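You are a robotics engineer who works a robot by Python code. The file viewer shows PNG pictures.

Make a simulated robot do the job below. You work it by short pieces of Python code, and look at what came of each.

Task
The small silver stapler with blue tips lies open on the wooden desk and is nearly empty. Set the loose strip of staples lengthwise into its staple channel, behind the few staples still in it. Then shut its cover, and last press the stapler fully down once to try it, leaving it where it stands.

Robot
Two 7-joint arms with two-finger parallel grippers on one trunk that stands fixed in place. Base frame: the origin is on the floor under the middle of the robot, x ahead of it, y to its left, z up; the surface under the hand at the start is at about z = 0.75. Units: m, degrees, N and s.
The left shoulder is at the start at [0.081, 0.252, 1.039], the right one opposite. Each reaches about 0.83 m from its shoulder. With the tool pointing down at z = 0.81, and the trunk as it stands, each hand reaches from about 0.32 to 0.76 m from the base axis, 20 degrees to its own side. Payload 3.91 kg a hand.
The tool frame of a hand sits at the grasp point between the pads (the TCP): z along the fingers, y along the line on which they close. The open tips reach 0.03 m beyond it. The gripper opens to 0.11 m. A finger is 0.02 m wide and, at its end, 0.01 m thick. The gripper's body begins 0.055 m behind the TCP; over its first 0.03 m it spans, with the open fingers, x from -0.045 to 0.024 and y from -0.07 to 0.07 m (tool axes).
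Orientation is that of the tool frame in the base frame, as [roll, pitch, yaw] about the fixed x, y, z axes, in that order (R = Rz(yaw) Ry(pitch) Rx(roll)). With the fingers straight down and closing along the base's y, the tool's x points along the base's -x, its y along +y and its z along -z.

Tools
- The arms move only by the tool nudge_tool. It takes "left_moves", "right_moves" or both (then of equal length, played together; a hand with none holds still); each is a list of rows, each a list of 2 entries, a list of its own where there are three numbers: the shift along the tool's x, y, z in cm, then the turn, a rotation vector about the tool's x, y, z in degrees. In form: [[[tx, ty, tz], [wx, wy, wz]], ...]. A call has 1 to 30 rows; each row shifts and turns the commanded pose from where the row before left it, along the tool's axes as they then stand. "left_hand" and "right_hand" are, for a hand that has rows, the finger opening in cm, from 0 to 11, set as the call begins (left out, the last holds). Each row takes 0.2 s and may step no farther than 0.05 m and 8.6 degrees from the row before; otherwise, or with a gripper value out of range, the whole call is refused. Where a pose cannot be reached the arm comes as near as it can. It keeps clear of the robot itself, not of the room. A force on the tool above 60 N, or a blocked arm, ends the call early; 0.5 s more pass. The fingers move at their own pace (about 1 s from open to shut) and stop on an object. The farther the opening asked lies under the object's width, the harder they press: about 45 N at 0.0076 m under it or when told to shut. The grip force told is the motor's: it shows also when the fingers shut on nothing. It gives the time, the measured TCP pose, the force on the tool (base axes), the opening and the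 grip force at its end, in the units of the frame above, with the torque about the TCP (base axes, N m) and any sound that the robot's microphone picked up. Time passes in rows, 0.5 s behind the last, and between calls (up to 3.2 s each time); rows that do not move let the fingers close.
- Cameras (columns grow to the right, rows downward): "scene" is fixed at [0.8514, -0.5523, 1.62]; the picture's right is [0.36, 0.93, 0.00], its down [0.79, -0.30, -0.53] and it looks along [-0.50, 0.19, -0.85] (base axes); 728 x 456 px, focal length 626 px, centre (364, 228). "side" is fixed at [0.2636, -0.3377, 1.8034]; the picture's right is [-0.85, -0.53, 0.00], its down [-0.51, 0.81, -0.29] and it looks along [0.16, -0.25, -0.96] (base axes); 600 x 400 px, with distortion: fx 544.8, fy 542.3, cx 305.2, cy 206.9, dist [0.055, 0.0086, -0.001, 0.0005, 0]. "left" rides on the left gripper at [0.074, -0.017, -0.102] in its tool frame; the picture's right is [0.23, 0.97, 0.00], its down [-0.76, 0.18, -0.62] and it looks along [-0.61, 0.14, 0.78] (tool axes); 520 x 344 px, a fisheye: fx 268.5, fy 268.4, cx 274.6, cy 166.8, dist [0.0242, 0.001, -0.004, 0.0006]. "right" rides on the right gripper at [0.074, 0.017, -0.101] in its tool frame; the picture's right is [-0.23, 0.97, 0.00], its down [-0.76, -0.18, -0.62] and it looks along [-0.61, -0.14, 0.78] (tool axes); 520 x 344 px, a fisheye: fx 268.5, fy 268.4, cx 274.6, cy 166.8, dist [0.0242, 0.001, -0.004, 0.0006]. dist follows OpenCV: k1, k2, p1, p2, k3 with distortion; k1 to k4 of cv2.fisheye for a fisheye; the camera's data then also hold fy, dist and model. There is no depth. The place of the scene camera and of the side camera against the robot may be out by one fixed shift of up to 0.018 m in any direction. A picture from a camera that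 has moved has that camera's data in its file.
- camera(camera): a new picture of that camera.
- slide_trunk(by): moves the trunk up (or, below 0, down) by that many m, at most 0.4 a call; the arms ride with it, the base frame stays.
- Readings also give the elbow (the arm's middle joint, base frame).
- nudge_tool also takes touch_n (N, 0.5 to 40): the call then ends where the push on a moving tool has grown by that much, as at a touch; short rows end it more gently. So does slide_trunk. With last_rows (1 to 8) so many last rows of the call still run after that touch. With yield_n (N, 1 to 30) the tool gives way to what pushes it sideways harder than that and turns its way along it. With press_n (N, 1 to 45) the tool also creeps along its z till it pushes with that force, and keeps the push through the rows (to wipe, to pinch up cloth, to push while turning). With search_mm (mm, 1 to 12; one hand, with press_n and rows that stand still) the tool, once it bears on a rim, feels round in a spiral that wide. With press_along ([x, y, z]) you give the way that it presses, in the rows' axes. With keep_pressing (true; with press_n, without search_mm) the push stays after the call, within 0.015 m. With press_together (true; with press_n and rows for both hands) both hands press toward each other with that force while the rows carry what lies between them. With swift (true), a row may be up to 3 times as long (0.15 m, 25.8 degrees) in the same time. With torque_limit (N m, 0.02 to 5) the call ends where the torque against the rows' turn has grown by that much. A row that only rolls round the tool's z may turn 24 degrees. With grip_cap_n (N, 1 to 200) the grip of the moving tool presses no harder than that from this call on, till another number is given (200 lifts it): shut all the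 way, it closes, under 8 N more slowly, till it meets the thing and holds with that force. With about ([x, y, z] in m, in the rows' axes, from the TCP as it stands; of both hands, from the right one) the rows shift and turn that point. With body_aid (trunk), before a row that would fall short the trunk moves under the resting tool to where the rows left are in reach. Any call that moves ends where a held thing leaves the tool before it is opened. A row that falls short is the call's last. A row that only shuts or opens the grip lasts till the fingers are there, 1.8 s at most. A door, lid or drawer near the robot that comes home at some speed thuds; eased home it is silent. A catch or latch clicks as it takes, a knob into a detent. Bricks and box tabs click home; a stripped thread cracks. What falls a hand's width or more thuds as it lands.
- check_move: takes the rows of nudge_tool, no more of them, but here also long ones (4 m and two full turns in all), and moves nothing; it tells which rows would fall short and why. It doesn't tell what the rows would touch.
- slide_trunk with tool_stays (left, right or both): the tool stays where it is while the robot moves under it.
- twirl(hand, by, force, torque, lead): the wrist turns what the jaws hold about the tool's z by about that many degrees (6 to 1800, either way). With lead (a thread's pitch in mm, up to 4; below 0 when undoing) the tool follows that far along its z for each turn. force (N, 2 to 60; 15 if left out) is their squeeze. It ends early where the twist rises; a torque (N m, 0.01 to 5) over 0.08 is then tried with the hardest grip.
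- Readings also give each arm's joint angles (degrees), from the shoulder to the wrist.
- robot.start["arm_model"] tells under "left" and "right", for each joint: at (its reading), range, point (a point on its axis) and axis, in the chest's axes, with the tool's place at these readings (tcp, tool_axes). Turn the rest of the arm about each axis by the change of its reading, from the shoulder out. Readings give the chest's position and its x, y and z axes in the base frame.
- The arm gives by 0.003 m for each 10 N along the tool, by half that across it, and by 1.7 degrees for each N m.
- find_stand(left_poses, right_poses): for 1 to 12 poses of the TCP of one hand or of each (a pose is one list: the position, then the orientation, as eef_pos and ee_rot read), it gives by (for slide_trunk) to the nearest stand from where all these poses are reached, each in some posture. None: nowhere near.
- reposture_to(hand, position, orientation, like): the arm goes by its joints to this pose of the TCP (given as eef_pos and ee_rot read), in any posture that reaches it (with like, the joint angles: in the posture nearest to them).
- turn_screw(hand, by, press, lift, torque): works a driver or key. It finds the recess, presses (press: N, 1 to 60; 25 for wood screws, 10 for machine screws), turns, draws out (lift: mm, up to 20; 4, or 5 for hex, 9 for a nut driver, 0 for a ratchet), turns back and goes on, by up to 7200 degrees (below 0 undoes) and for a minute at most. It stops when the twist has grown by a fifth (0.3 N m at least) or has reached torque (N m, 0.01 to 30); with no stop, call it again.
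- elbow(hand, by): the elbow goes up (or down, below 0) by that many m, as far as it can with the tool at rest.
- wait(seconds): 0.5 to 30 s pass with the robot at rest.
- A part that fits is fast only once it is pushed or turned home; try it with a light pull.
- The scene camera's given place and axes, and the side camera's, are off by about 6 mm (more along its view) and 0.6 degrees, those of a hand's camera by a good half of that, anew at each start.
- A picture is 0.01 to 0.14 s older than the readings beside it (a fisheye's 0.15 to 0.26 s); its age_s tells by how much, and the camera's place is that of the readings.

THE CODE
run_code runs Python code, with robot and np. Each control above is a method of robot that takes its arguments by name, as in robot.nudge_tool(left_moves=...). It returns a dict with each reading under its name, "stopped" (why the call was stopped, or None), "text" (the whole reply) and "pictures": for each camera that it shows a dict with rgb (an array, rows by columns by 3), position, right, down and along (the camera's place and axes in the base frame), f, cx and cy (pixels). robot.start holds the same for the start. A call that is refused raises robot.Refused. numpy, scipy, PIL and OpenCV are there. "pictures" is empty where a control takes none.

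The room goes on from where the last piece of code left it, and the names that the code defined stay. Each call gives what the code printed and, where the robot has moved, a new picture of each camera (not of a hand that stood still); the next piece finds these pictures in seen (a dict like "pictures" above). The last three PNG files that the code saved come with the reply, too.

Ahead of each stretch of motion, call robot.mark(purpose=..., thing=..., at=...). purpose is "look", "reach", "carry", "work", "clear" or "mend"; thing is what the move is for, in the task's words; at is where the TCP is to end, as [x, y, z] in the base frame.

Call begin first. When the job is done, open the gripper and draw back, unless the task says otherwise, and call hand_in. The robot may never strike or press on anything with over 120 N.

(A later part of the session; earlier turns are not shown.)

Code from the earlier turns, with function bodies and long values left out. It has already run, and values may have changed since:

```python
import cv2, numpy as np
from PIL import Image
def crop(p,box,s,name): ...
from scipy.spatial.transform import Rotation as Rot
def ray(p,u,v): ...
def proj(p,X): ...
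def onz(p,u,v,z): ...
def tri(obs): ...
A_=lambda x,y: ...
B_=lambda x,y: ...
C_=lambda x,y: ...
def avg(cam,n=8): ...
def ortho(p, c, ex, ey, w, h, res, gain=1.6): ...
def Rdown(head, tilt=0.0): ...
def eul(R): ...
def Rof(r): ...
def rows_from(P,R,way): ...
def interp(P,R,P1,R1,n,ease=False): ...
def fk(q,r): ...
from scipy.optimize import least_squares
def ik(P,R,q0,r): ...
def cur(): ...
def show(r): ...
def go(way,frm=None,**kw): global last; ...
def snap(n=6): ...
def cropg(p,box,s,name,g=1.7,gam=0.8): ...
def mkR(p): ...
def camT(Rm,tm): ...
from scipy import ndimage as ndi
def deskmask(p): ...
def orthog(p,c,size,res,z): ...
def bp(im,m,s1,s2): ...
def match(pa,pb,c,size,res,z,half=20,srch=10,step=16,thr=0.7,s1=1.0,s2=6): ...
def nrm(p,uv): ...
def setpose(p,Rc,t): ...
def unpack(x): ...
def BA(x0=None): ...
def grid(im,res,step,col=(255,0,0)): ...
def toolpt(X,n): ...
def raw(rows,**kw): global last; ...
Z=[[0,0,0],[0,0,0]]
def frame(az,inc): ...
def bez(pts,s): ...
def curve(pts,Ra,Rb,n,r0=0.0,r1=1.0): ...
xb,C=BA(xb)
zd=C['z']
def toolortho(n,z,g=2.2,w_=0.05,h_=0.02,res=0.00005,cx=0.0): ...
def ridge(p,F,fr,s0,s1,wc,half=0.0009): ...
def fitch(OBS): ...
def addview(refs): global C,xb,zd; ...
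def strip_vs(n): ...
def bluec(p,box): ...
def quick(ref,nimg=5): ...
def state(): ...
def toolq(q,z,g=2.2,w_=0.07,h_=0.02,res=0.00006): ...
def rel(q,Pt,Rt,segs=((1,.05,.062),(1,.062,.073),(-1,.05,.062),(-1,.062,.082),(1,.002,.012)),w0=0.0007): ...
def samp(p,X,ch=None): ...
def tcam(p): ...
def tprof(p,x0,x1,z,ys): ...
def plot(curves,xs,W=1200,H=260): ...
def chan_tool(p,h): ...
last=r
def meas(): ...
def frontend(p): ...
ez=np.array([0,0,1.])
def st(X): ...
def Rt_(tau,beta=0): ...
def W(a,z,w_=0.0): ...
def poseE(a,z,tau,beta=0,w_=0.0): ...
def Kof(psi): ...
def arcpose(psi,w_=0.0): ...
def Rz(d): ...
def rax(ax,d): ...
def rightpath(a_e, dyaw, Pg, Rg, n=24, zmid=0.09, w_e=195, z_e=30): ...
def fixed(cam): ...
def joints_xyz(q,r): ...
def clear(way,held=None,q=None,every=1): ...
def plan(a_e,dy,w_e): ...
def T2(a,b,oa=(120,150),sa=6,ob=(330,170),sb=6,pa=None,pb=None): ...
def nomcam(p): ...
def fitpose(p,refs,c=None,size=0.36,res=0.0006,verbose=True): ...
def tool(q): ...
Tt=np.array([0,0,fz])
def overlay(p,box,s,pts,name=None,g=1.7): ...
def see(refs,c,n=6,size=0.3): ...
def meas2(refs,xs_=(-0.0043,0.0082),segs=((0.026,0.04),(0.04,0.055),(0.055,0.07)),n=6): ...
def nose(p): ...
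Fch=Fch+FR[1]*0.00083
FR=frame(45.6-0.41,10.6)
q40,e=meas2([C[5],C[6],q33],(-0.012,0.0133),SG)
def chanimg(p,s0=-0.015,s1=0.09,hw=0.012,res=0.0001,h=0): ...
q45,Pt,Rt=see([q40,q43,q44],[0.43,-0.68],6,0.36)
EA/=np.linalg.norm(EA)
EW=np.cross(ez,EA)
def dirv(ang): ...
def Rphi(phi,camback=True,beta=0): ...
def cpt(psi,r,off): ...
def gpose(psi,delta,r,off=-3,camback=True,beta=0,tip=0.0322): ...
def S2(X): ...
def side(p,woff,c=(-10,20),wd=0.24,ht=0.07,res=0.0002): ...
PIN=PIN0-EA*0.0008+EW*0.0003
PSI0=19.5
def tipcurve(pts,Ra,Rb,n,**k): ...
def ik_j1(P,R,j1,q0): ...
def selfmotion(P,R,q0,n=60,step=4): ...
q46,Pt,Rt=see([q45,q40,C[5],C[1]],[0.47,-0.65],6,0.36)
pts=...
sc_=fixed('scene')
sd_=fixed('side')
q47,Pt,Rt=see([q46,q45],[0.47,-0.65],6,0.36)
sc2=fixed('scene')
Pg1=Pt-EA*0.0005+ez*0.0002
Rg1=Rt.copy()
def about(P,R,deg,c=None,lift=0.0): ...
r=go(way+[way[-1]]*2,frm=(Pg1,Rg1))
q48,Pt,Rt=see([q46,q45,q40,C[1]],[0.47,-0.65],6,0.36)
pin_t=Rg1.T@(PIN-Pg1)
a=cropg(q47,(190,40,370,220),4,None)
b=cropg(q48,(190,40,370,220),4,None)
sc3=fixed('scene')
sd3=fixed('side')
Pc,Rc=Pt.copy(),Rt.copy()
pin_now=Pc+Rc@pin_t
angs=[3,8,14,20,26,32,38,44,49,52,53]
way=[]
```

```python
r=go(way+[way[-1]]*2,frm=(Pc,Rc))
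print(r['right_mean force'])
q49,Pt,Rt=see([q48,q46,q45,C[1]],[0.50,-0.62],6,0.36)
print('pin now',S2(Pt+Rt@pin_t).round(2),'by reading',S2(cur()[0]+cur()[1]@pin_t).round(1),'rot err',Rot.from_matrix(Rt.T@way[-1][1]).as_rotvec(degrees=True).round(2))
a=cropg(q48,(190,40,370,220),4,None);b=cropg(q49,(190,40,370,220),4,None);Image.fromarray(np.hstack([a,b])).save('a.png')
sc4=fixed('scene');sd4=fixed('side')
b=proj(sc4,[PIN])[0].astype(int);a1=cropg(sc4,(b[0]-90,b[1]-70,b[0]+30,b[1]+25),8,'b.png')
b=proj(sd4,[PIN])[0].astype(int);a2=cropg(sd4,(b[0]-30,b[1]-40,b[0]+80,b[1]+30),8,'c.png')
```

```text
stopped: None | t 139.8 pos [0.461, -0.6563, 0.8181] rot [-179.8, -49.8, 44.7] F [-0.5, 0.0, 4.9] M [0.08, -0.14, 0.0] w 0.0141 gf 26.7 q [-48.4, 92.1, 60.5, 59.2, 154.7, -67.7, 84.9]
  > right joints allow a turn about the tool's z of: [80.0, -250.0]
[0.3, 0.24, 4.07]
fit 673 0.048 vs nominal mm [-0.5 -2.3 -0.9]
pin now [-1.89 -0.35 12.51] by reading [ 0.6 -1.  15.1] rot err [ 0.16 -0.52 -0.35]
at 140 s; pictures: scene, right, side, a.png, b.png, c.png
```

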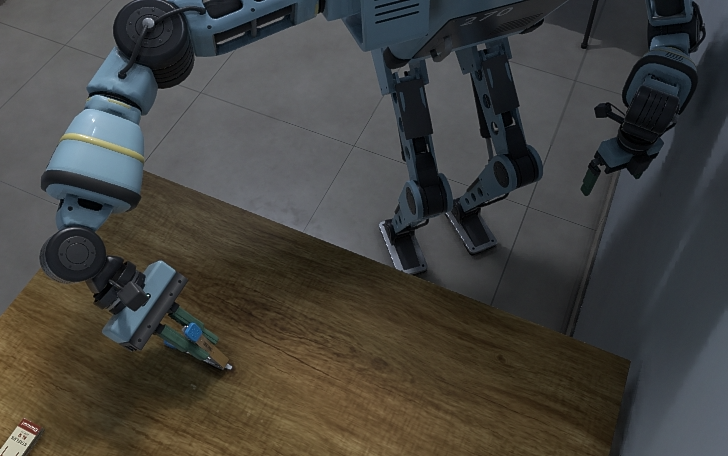

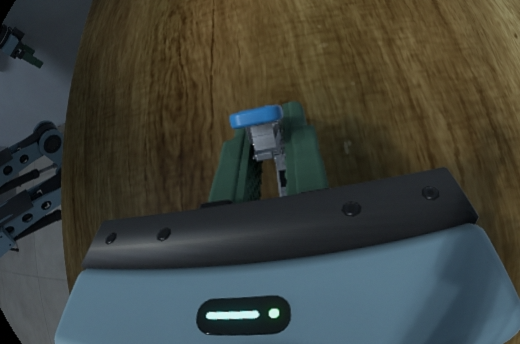

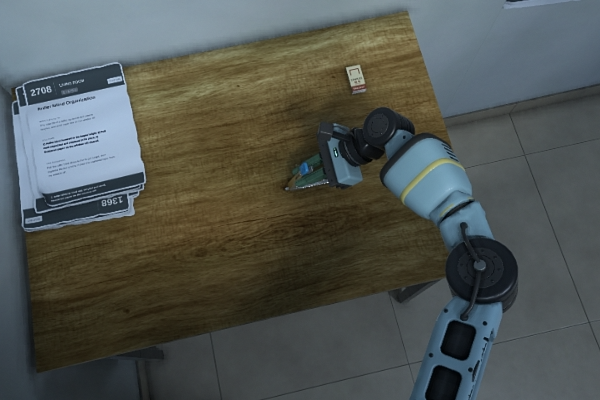

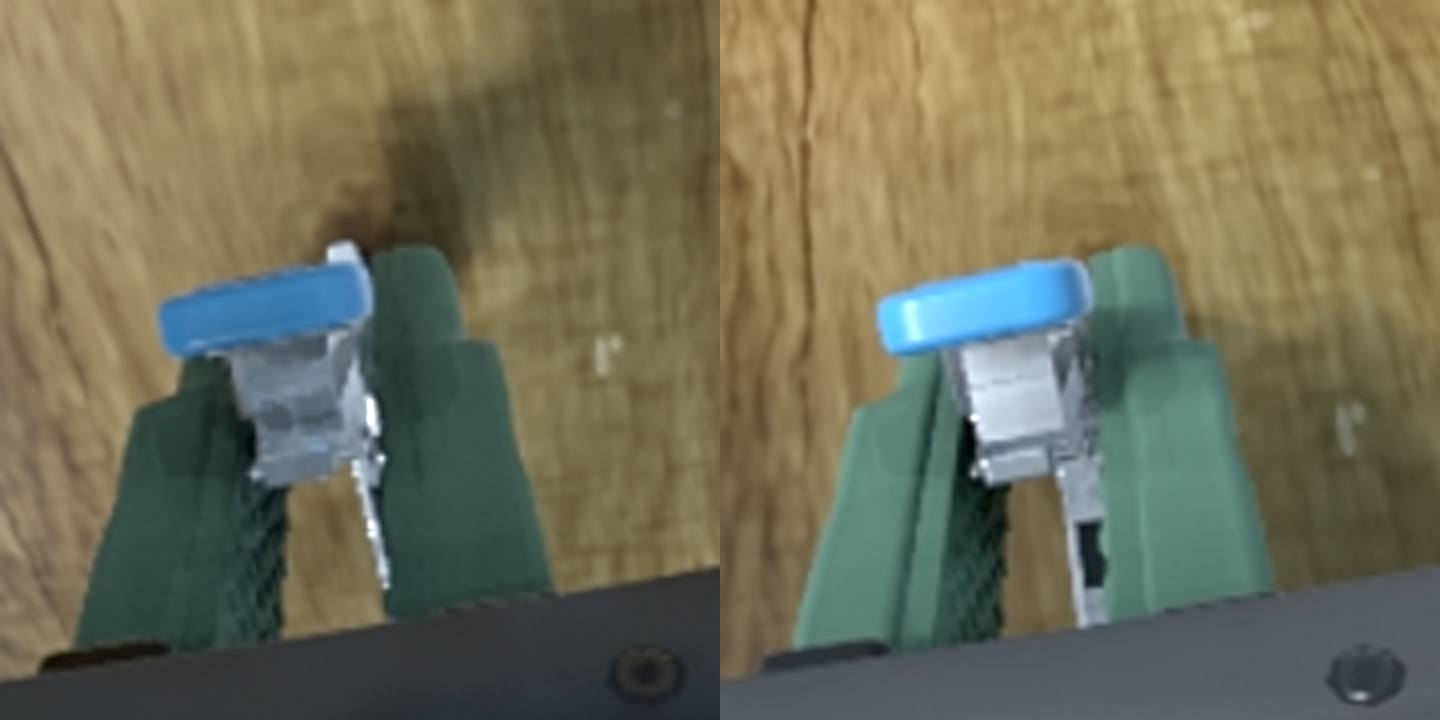

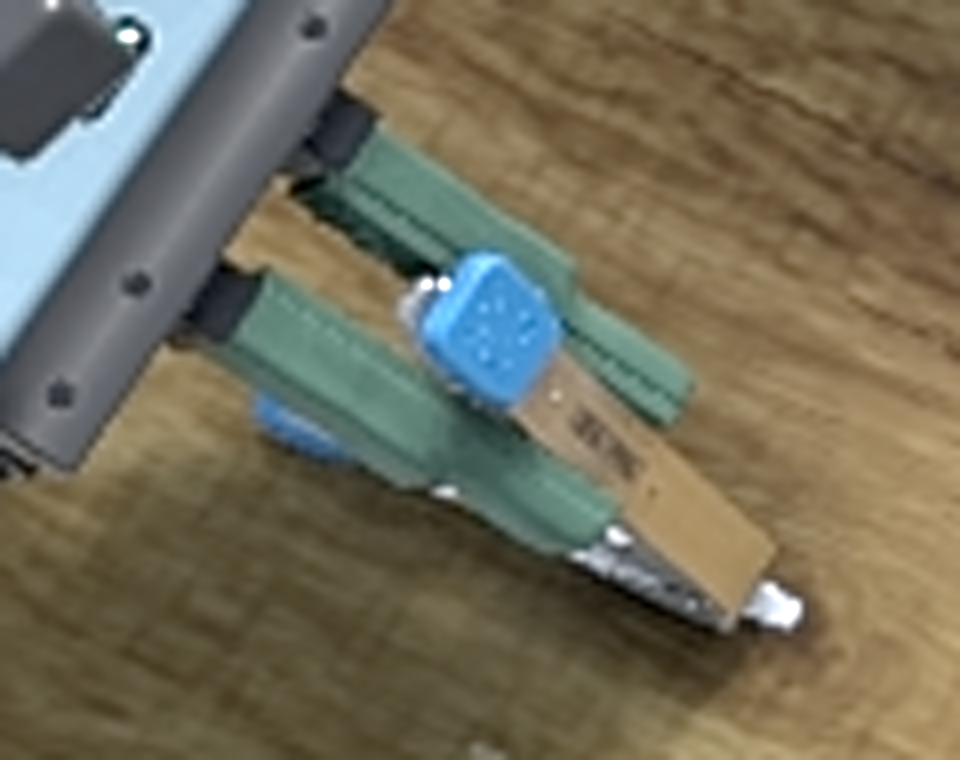

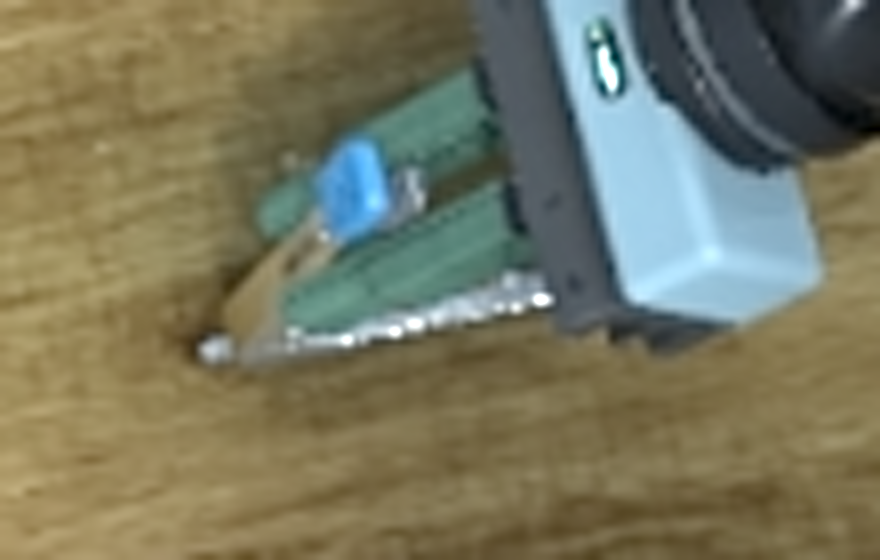

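```python
r=robot.camera(camera='side');print(r['text'][:700])
rs=[robot.camera(camera='side') for i in range(5)]
for r in rs: print(r.get('time'),r.get('right_contact_force'),r.get('right_moment'))
```

```text
taken
None None None
None None None
None None None
None None None
None None None
at 140 s; pictures: none, as the robot has not moved
```

```python
def hinge_T(n=5,dt=0.5):
    global last
    Fs=[];Ms=[];Fi=[]
    for i in range(n):
        r=robot.wait(seconds=dt);last=r;Fs.append(r['right_mean force']);Ms.append(r['right_moment']);Fi.append(r['right_contact_force'])
    Fs=np.array(Fs);Ms=np.array(Ms);R=cur()[1];rr=-R@pin_t
    T=(Ms+np.cross(rr,Fs))@EW
    print('F(a,w,z)',(Fs@np.stack([EA,EW,ez],1)).round(2).tolist(),'\nM_w',(Ms@EW).round(3),'T',T.round(3),'mean',T.mean().round(3))
hinge_T()
```

```text
F(a,w,z) [[0.15, -0.3, 4.51], [0.31, -0.03, 4.04], [0.23, -0.08, 4.14], [0.13, -0.02, 4.0], [0.2, -0.04, 4.03]] 
M_w [-0.12  -0.184 -0.134 -0.141 -0.113] T [ 0.046 -0.025  0.023  0.006  0.039] mean 0.018
at 142 s; pictures: scene, side
```

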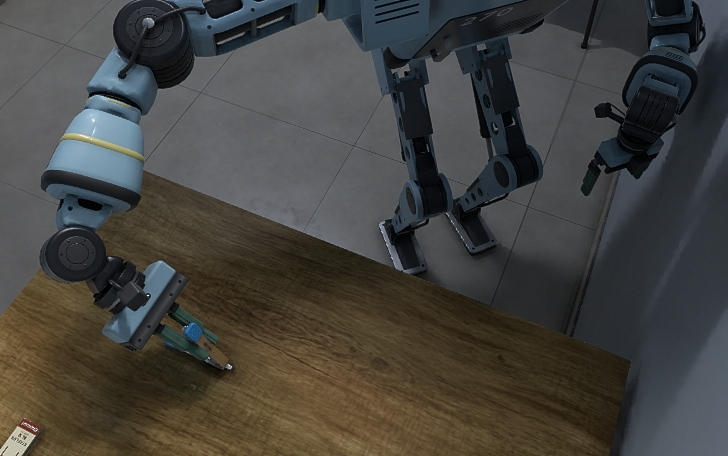

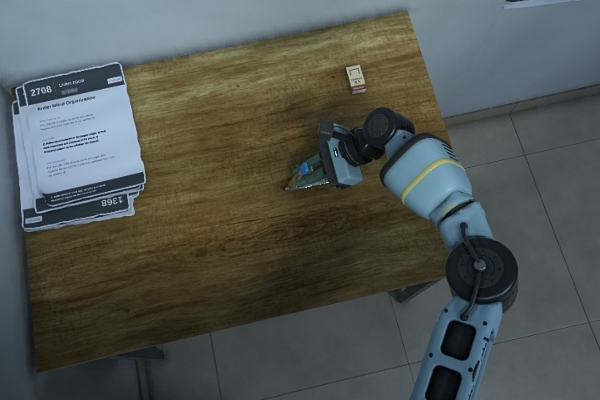

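```python
robot.mark(purpose='work',thing='cover of the stapler: ease the push off and check that the hinge holds',at=list(map(float,cur()[0]+ez*0.003)))
sc4=setpose(avg('scene',16),mkR(C['sc']),C['sc']['position'])
Pc,Rc=Pt.copy(),Rt.copy()
way=[(Pc+ez*z_,Rc) for z_ in (0.001,0.0022,0.0032)]
r=go(way+[way[-1]]*3,frm=(Pc,Rc));print(r['right_mean force'])
q50,Pt,Rt=see([q49,q48],[0.50,-0.62],10,0.36)
print('pin now',S2(Pt+Rt@pin_t).round(2),'rot',Rot.from_matrix(Rc.T@Rt).as_rotvec(degrees=True).round(2))
sc5=setpose(avg('scene',16),mkR(C['sc']),C['sc']['position'])
b=proj(sc4,[PIN])[0].astype(int);box=(b[0]-70,b[1]-40,b[0]+20,b[1]+15)
Image.fromarray(np.vstack([cropg(sc4,box,11,None),cropg(sc5,box,11,None)])).save('a.png')
a=cropg(q49,(250,130,310,210),10,None);b=cropg(q50,(250,130,310,210),10,None);Image.fromarray(np.hstack([a,b])).save('b.png')
```

```text
stopped: None | t 143.6 pos [0.4606, -0.6566, 0.8185] rot [-179.4, -49.1, 44.5] F [-0.3, -0.8, 0.1] M [-0.01, 0.0, 0.01] w 0.0141 gf 26.8 q [-47.9, 92.1, 60.6, 59.3, 153.7, -68.0, 85.7]
  > right joints allow a turn about the tool's z of: [80.0, -250.0]
[-0.08, 0.13, 0.41]
fit 615 0.019 vs nominal mm [-0.2 -2.4 -1.6]
pin now [-2.92  0.02 12.64] rot [ 0.23 -0.6   0.1 ]
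at 144 s; pictures: scene, side, a.png, b.png
```

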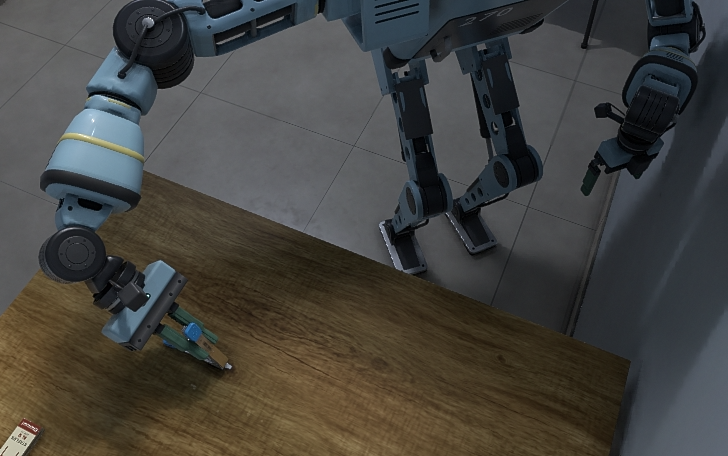

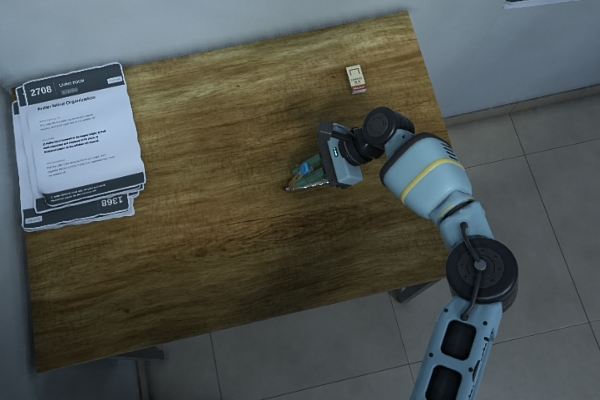

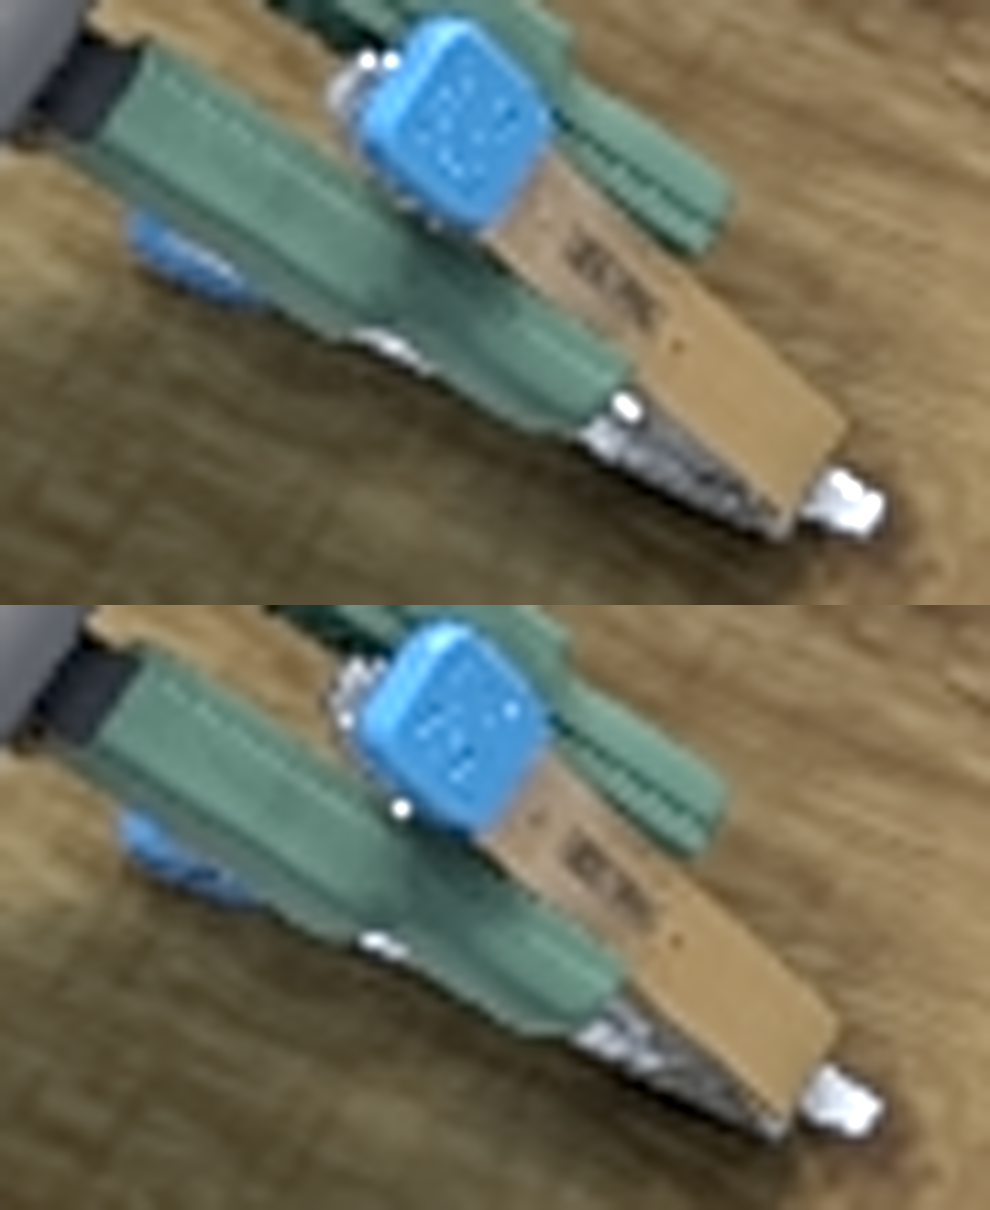

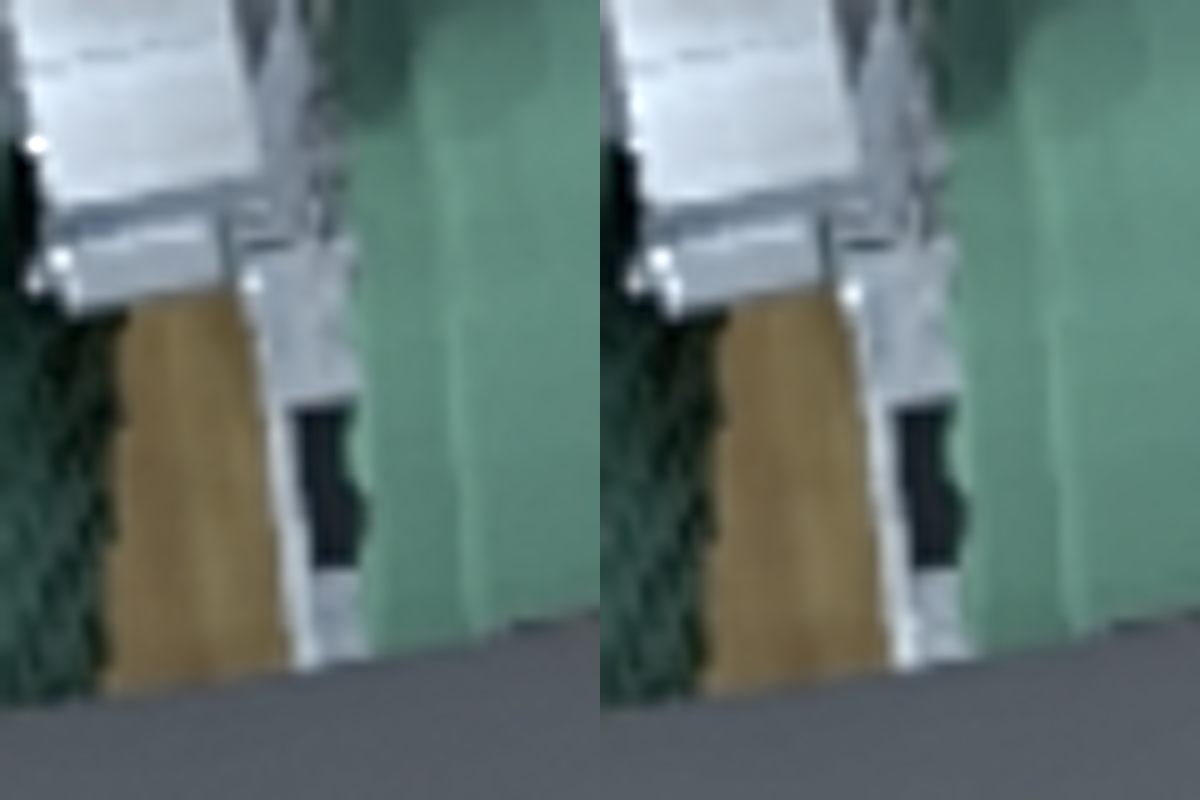

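```python
def shift(pa_,pb_,box,ch=None):
    a=pa_['f32'][box[1]:box[3],box[0]:box[2]];a=a.mean(2) if ch is None else ch(a)
    B=pb_['f32'].mean(2) if ch is None else ch(pb_['f32'])
    yy,xx=np.mgrid[box[1]:box[3],box[0]:box[2]].astype(float)
    Bs=ndi.spline_filter(B)
    f=lambda x:(ndi.map_coordinates(Bs,[yy+x[1],xx+x[0]],prefilter=False)*x[2]+x[3]-a).ravel()
    return least_squares(f,[0,0,1,0],loss='soft_l1',f_scale=3).x[:2].round(3)
print('pusher top edge',shift(q49,q50,(279,166,284,175)),'pusher low edge',shift(q49,q50,(280,182,285,191)),'cap',shift(q49,q50,(228,104,280,130)))
Pa,Ra=tool(q49);Pb,Rb=tool(q50)
for s_ in (0.031,0.043):
    X=Fch-EA*0.002+s_*np.array(FR[0]);Xt=Ra.T@(X-Pa)
    pin_a=Pa+Ra@pin_t;pin_b=Pb+Rb@pin_t
    print('px',proj(q49,[X])[0].round(1),'if the base stayed level',(proj(q50,[X+pin_b-pin_a])-proj(q49,[X]))[0].round(3))
bl=lambda a:a[...,2]-a[...,0]
print('scene base tip',shift(sc4,sc5,(box[0]+9,box[1]+20,box[0]+22,box[1]+30),bl),'tail',shift(sc4,sc5,(box[0]+73,box[1]+40,box[0]+84,box[1]+52)))
X=PIN-EA*0.095-ez*0.008
print('per mm up',(proj(sc4,[X+ez*0.001])-proj(sc4,[X]))[0].round(3),'per mm a',(proj(sc4,[X+EA*0.001])-proj(sc4,[X]))[0].round(3),'per mm w',(proj(sc4,[X+EW*0.001])-proj(sc4,[X]))[0].round(3))
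hinge_T(4)
```

```text
pusher top edge [ 0.108 -0.038] pusher low edge [-0.156  0.064] cap [-0.015  0.056]
px [288.2 195.9] if the base stayed level [-0.099  0.271]
px [285.8 178.2] if the base stayed level [-0.07   0.251]
scene base tip [-0.959 -0.637] tail [-0.384 -0.445]
per mm up [-0.178 -0.26 ] per mm a [0.57  0.259] per mm w [ 0.378 -0.579]
F(a,w,z) [[0.01, 0.08, -0.2], [-0.43, -0.08, 0.13], [-0.36, 0.15, 0.14], [0.13, -0.07, 0.17]] 
M_w [ 0.035 -0.014  0.007 -0.035] T [ 0.029 -0.034 -0.009 -0.022] mean -0.009
at 146 s; pictures: scene, side
```

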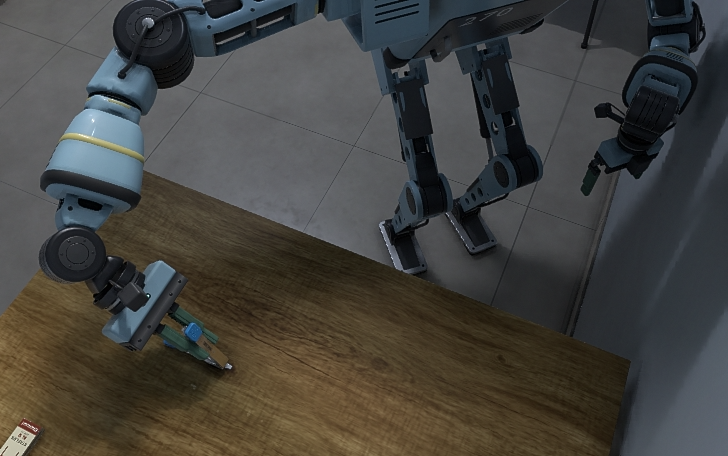

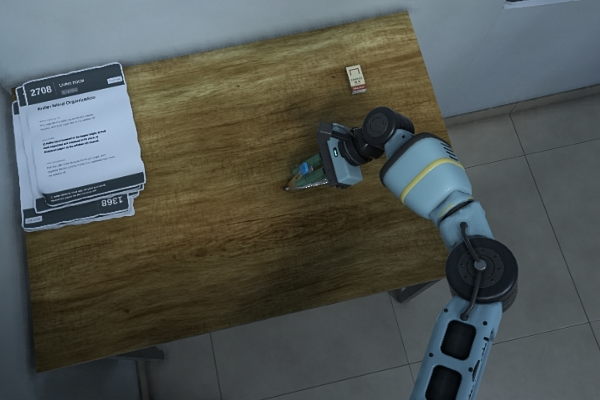

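```python
sd5=fixed('side')
def blob(p,X,rad=12):
    u,v=proj(p,[X])[0];a=p['f32'];m=np.clip((a[...,2]-a[...,0])/(a[...,2]+20)-0.2,0,0.25)
    yy,xx=np.mgrid[:a.shape[0],:a.shape[1]];m=m*(np.hypot(xx-u,yy-v)<rad)
    return (m*xx).sum()/m.sum(),(m*yy).sum()/m.sum()
PIN=Pt+Rt@pin_t;PIN[2]=zd+0.0115
psi=PSI0+np.degrees(np.linalg.norm(Rot.from_matrix(Rg1.T@Rt).as_rotvec()));print('psi',psi)
X=cpt(psi,86,-10)
o=[(sc5,)+blob(sc5,X,11),(sd5,)+blob(sd5,X,9),(q50,)+blob(q50,cpt(psi,96,-10),35)]
Xc,res=tri(o[:2]);d=Xc-PIN;print('cap',S2(Xc).round(1),res,'r',1000*d@dirv(psi),'off',1000*d@dirv(psi+90))
pts=[cpt(psi,r_,o_)+EW*w/1000 for r_,o_,ww in [(97,-13,9),(74,-13,9),(97,-6.5,9),(40,-6.5,7),(0,-6.5,7),(-4,-6.5,7)] for w in (-ww,ww)]
b=proj(sc5,[PIN])[0].astype(int);a1=overlay(sc5,(b[0]-70,b[1]-50,b[0]+20,b[1]+15),9,pts)
b=proj(sd5,[PIN])[0].astype(int);a2=overlay(sd5,(b[0]-20,b[1]-40,b[0]+70,b[1]+15),9,pts)
Image.fromarray(np.vstack([a1,a2])).save('a.png');overlay(q50,(190,60,340,200),6,pts,'b.png')
```

```text
psi 112.6610849964376
cap [-25.3   0.2  94.8] [0.3, 0.3] r 86.57669085722432 off -8.77451044705351
at 146 s; pictures: a.png, b.png
```

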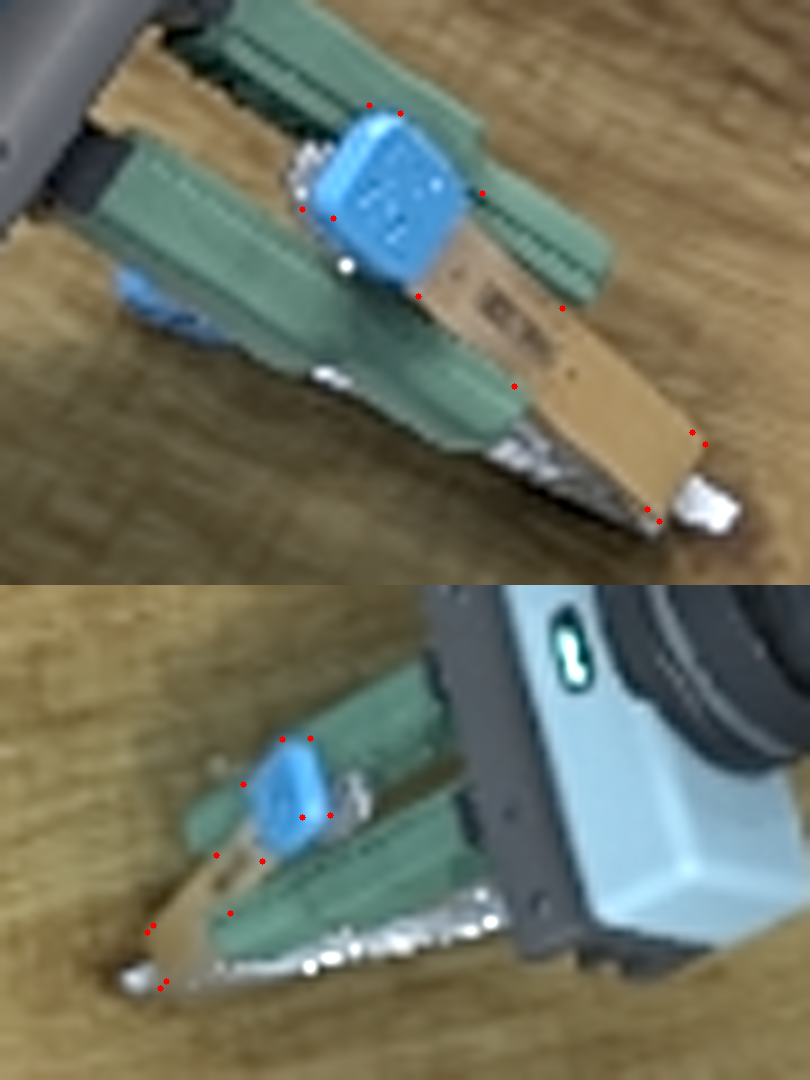

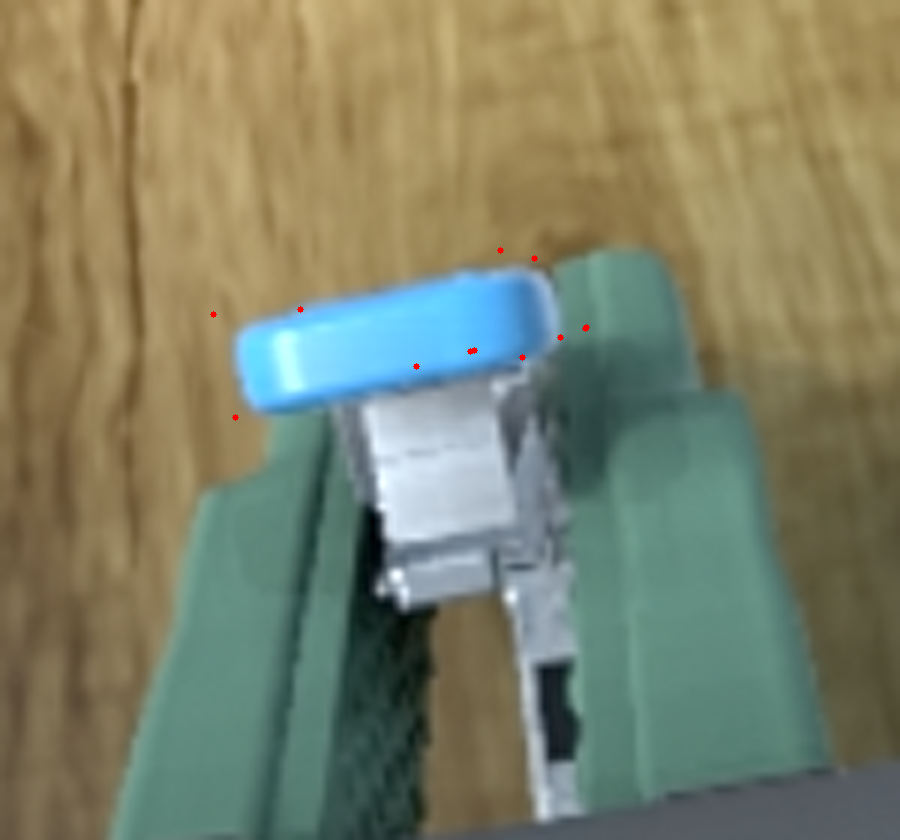

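```python
PSI1=113.2;DEL2=-50;RG2=80;OFF2=-1.5
Pg2,Rg2=gpose(PSI1,DEL2,RG2,OFF2)
Pc,Rc=Pt.copy(),Rt.copy();tip0=Pc+Rc@Tt;tipg=Pg2+Rg2@Tt
wayB=[(Pc,Rc)]*3+tipcurve([tip0,cpt(PSI1,62,-4),tipg],Rc,Rg2,13)
arc2=[gpose(ps,DEL2,RG2,OFF2) for ps in np.linspace(PSI1,170,10)[1:]]
print(robot.check_move(right_moves=rows_from(Pc,Rc,wayB+arc2))['text'])
rows=rows_from(Pc,Rc,wayB);print(max(np.linalg.norm(x[1]) for x in rows))
capend=[cpt(PSI1,97,-12),cpt(PSI1,97,-6),cpt(PSI1,86,14)]
print('nearest of cover end to palm (tool z, palm at -55)',min((R_.T@(x-p_))[2] for p_,R_ in wayB for x in capend)*1000)
robot.mark(purpose='reach',thing='blue tip of the cover',at=list(map(float,Pg2)))
r=go(wayB+[wayB[-1]]*2,frm=(Pc,Rc),right_hand=3.6)
q51,Pt,Rt=see([q48,q46,q45,q40],[0.45,-0.67],6,0.36)
print('tip',S2(Pt+Rt@Tt).round(2),'want',S2(tipg).round(2),'rot',Rot.from_matrix(Rt.T@Rg2).as_rotvec(degrees=True).round(2),'reading tip',S2(cur()[0]+cur()[1]@Tt).round(1))
def covpts(psi): return [cpt(psi,r_,o_)+EW*w/1000 for r_,o_,ww in [(97,-12.3,9),(74,-12.3,9),(40,-6.5,7),(-4,-6.5,7)] for w in (-ww,ww)]
overlay(q51,(170,0,390,220),4,covpts(PSI1),'a.png')
```

```text
every row is in reach
7.601194468337126
nearest of cover end to palm (tool z, palm at -55) -20.524909157394553
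stopped: None | t 149.7 pos [0.4736, -0.6414, 0.8632] rot [179.4, 27.0, 45.2] F [1.0, 0.0, 0.2] M [-0.01, -0.01, 0.0] w 0.0359 gf 0.2 q [-34.4, 113.2, 55.5, 70.3, 83.3, -98.5, 134.6]
  > right joints allow a turn about the tool's z of: [30.0, -300.0]
fit 708 0.02 vs nominal mm [ 2.1 -0.1  0.6]
tip [-25.43   0.31  87.37] want [-30.13  -0.    85.64] rot [0.74 0.18 0.08] reading tip [-26.7   0.3  88. ]
at 150 s; pictures: scene, right, side, a.png
```

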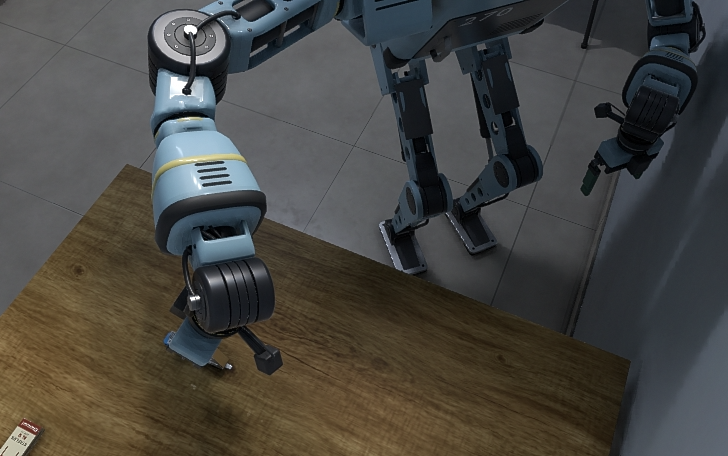

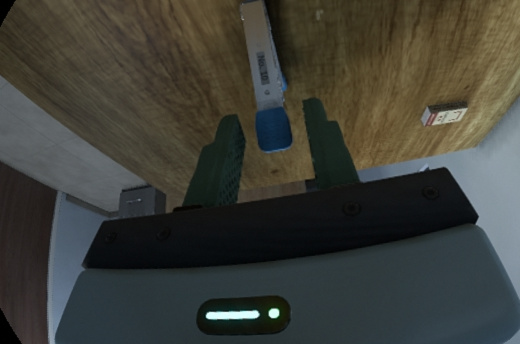

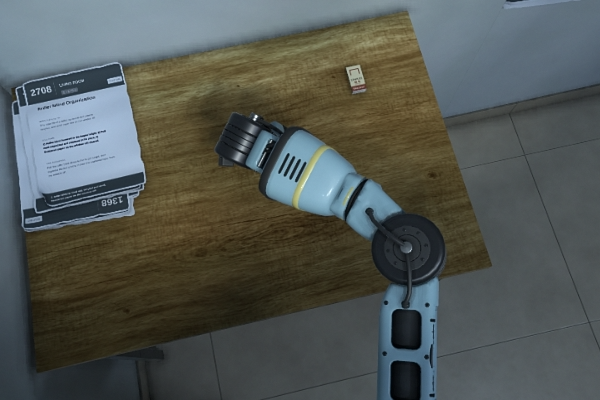

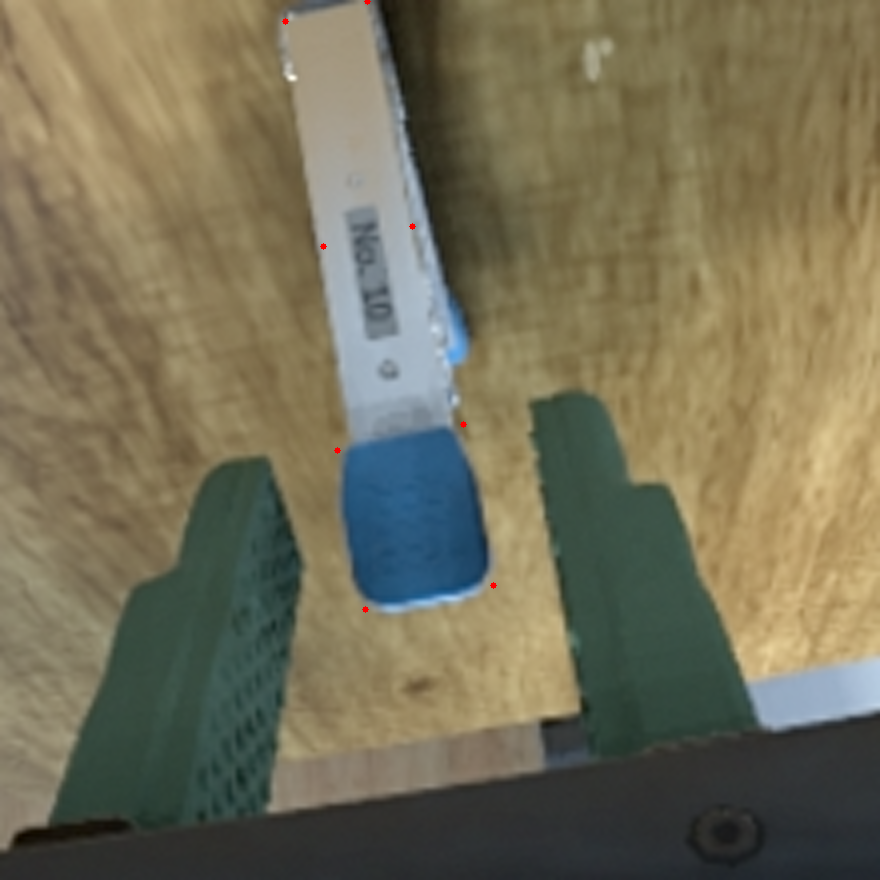

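```python
r=go(interp(Pt,Rt,Pg2,Rg2,2)+[(Pg2,Rg2)],frm=(Pt,Rt))
r=raw([Z]*3,right_hand=0.0,grip_cap_n=30);print(r['right_mean force'])
q52,Pt,Rt=see([q51,q48],[0.45,-0.67],6,0.36)
print('tip',S2(Pt+Rt@Tt).round(2),'want',S2(tipg).round(2),'rot',Rot.from_matrix(Rt.T@Rg2).as_rotvec(degrees=True).round(2),'reading tip',S2(cur()[0]+cur()[1]@Tt).round(1))
overlay(q52,(170,0,390,220),4,covpts(PSI1),'a.png')
```

```text
stopped: None | t 150.3 pos [0.4705, -0.6467, 0.861] rot [-179.5, 26.8, 45.3] F [0.4, -0.3, -0.4] M [0.0, 0.0, 0.0] w 0.0359 gf 0.0 q [-34.7, 113.1, 55.4, 69.2, 84.1, -98.6, 133.6]
  > right joints allow a turn about the tool's z of: [40.0, -300.0]
stopped: None | t 151.9 pos [0.4706, -0.6466, 0.8609] rot [-179.6, 26.8, 45.3] F [0.0, 0.0, -0.5] M [-0.02, -0.03, -0.01] w 0.0185 gf 27.0 q [-34.7, 113.1, 55.4, 69.2, 84.0, -98.6, 133.7]
  > right joints allow a turn about the tool's z of: [40.0, -300.0]
[-0.03, -0.08, 0.0]
fit 380 0.015 vs nominal mm [ 2.5 -1.3  0.3]
tip [-30.75   0.38  85.01] want [-30.13  -0.    85.64] rot [-0.33 -0.03  0.01] reading tip [-32.4  -0.7  85.7]
at 152 s; pictures: scene, right, side, a.png
```

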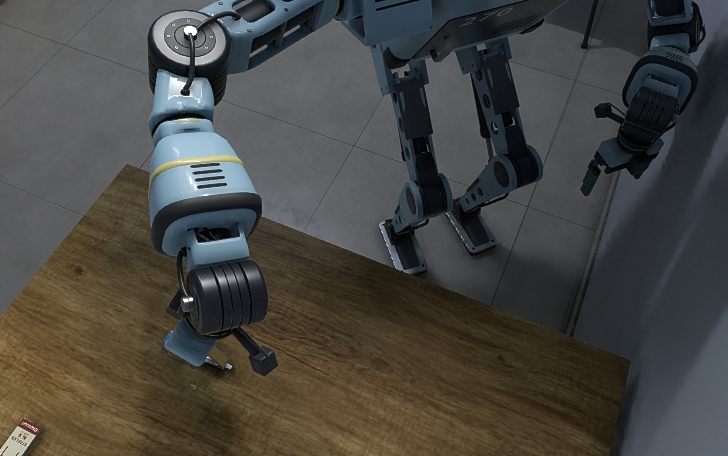

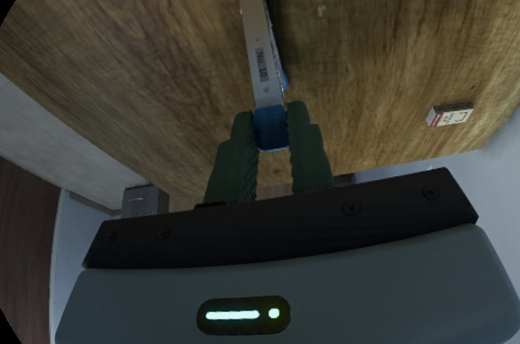

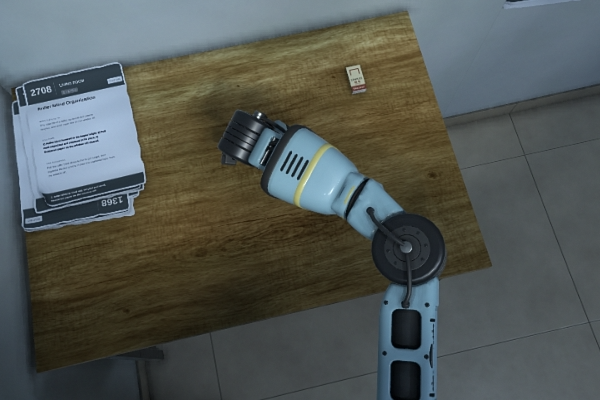

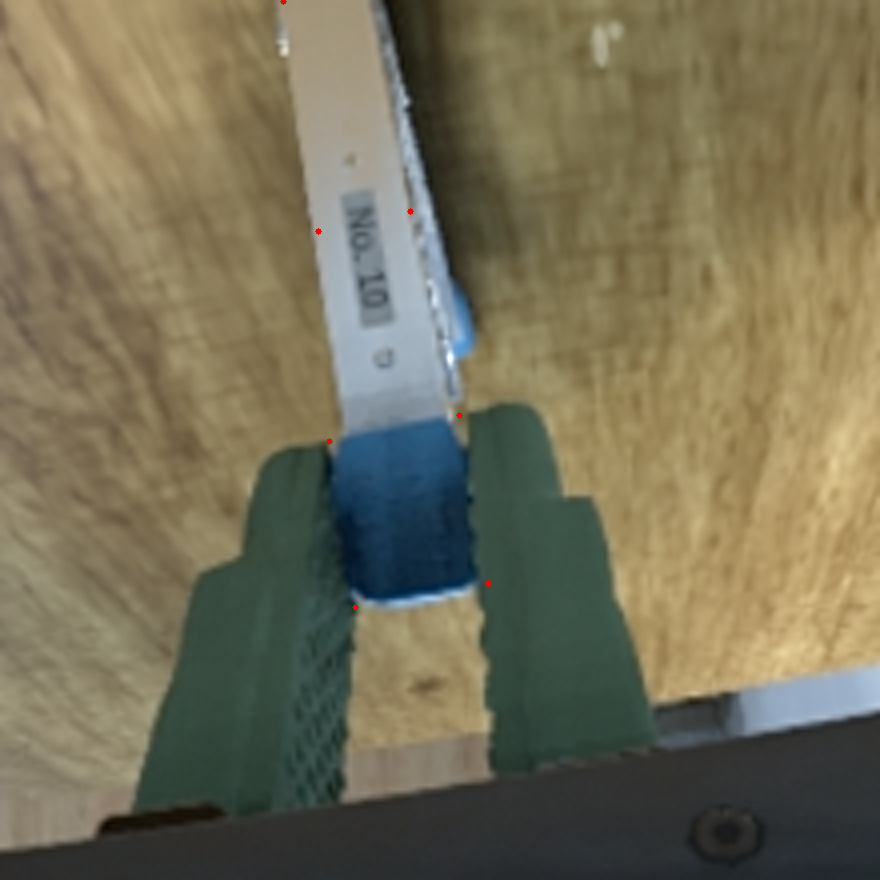

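```python
o_,d_=ray(q50,263.3,158.3);n_=dirv(112.66)
for r_ in (82,86):
    X=o_+d_*((PIN+n_*r_/1000-o_)@n_)/(d_@n_);print('leaf off',r_,round(1000*(X-PIN)@dirv(202.66),1))
Pg3,Rg3=Pt.copy(),Rt.copy();pin_t=Rg3.T@(PIN-Pg3)
angs=[2,6,12,18,24,30,35,38.5,40]
way=[about(Pg3,Rg3,a_,lift=-0.0005*min(1,a_/10)) for a_ in angs]
robot.mark(purpose='work',thing='shut the cover',at=list(map(float,about(Pg3,Rg3,52)[0])))
r=go(way+[way[-1]]*3,frm=(Pg3,Rg3));print(r['right_mean force'])
q53,Pt,Rt=see([q51,q48,q45,q40],[0.43,-0.68],6,0.36)
def ang(Rt): return PSI1+np.degrees(Rot.from_matrix(Rt@Rg3.T).as_rotvec()@-EW)
print('psi',ang(Rt).round(2),'pin now',S2(Pt+Rt@pin_t).round(2),'rot err',Rot.from_matrix(Rt.T@way[-1][1]).as_rotvec(degrees=True).round(2))
a=cropg(q52,(200,0,360,180),4,None);b=cropg(q53,(200,0,360,180),4,None);Image.fromarray(np.hstack([a,b])).save('a.png')
sc6=fixed('scene');sd6=fixed('side')
b=proj(sc6,[PIN])[0].astype(int);a1=cropg(sc6,(b[0]-90,b[1]-50,b[0]+30,b[1]+25),8,'b.png')
```

```text
leaf off 82 8.9
leaf off 86 8.3
stopped: None | t 154.4 pos [0.4281, -0.69, 0.8267] rot [-179.6, -13.1, 45.4] F [0.9, -0.2, 0.7] M [0.0, -0.04, 0.0] w 0.0185 gf 26.4 q [-32.8, 92.4, 59.7, 66.9, 106.0, -79.4, 111.6]
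  > right joints allow a turn about the tool's z of: [60.0, -280.0]
[0.0, -0.03, -0.28]
fit 855 0.029 vs nominal mm [ 0.9 -1.6  0.4]
psi 153.33 pin now [-2.03 -0.39 11.37] rot err [-0.02 -0.13  0.1 ]
at 154 s; pictures: scene, right, side, a.png, b.png
```

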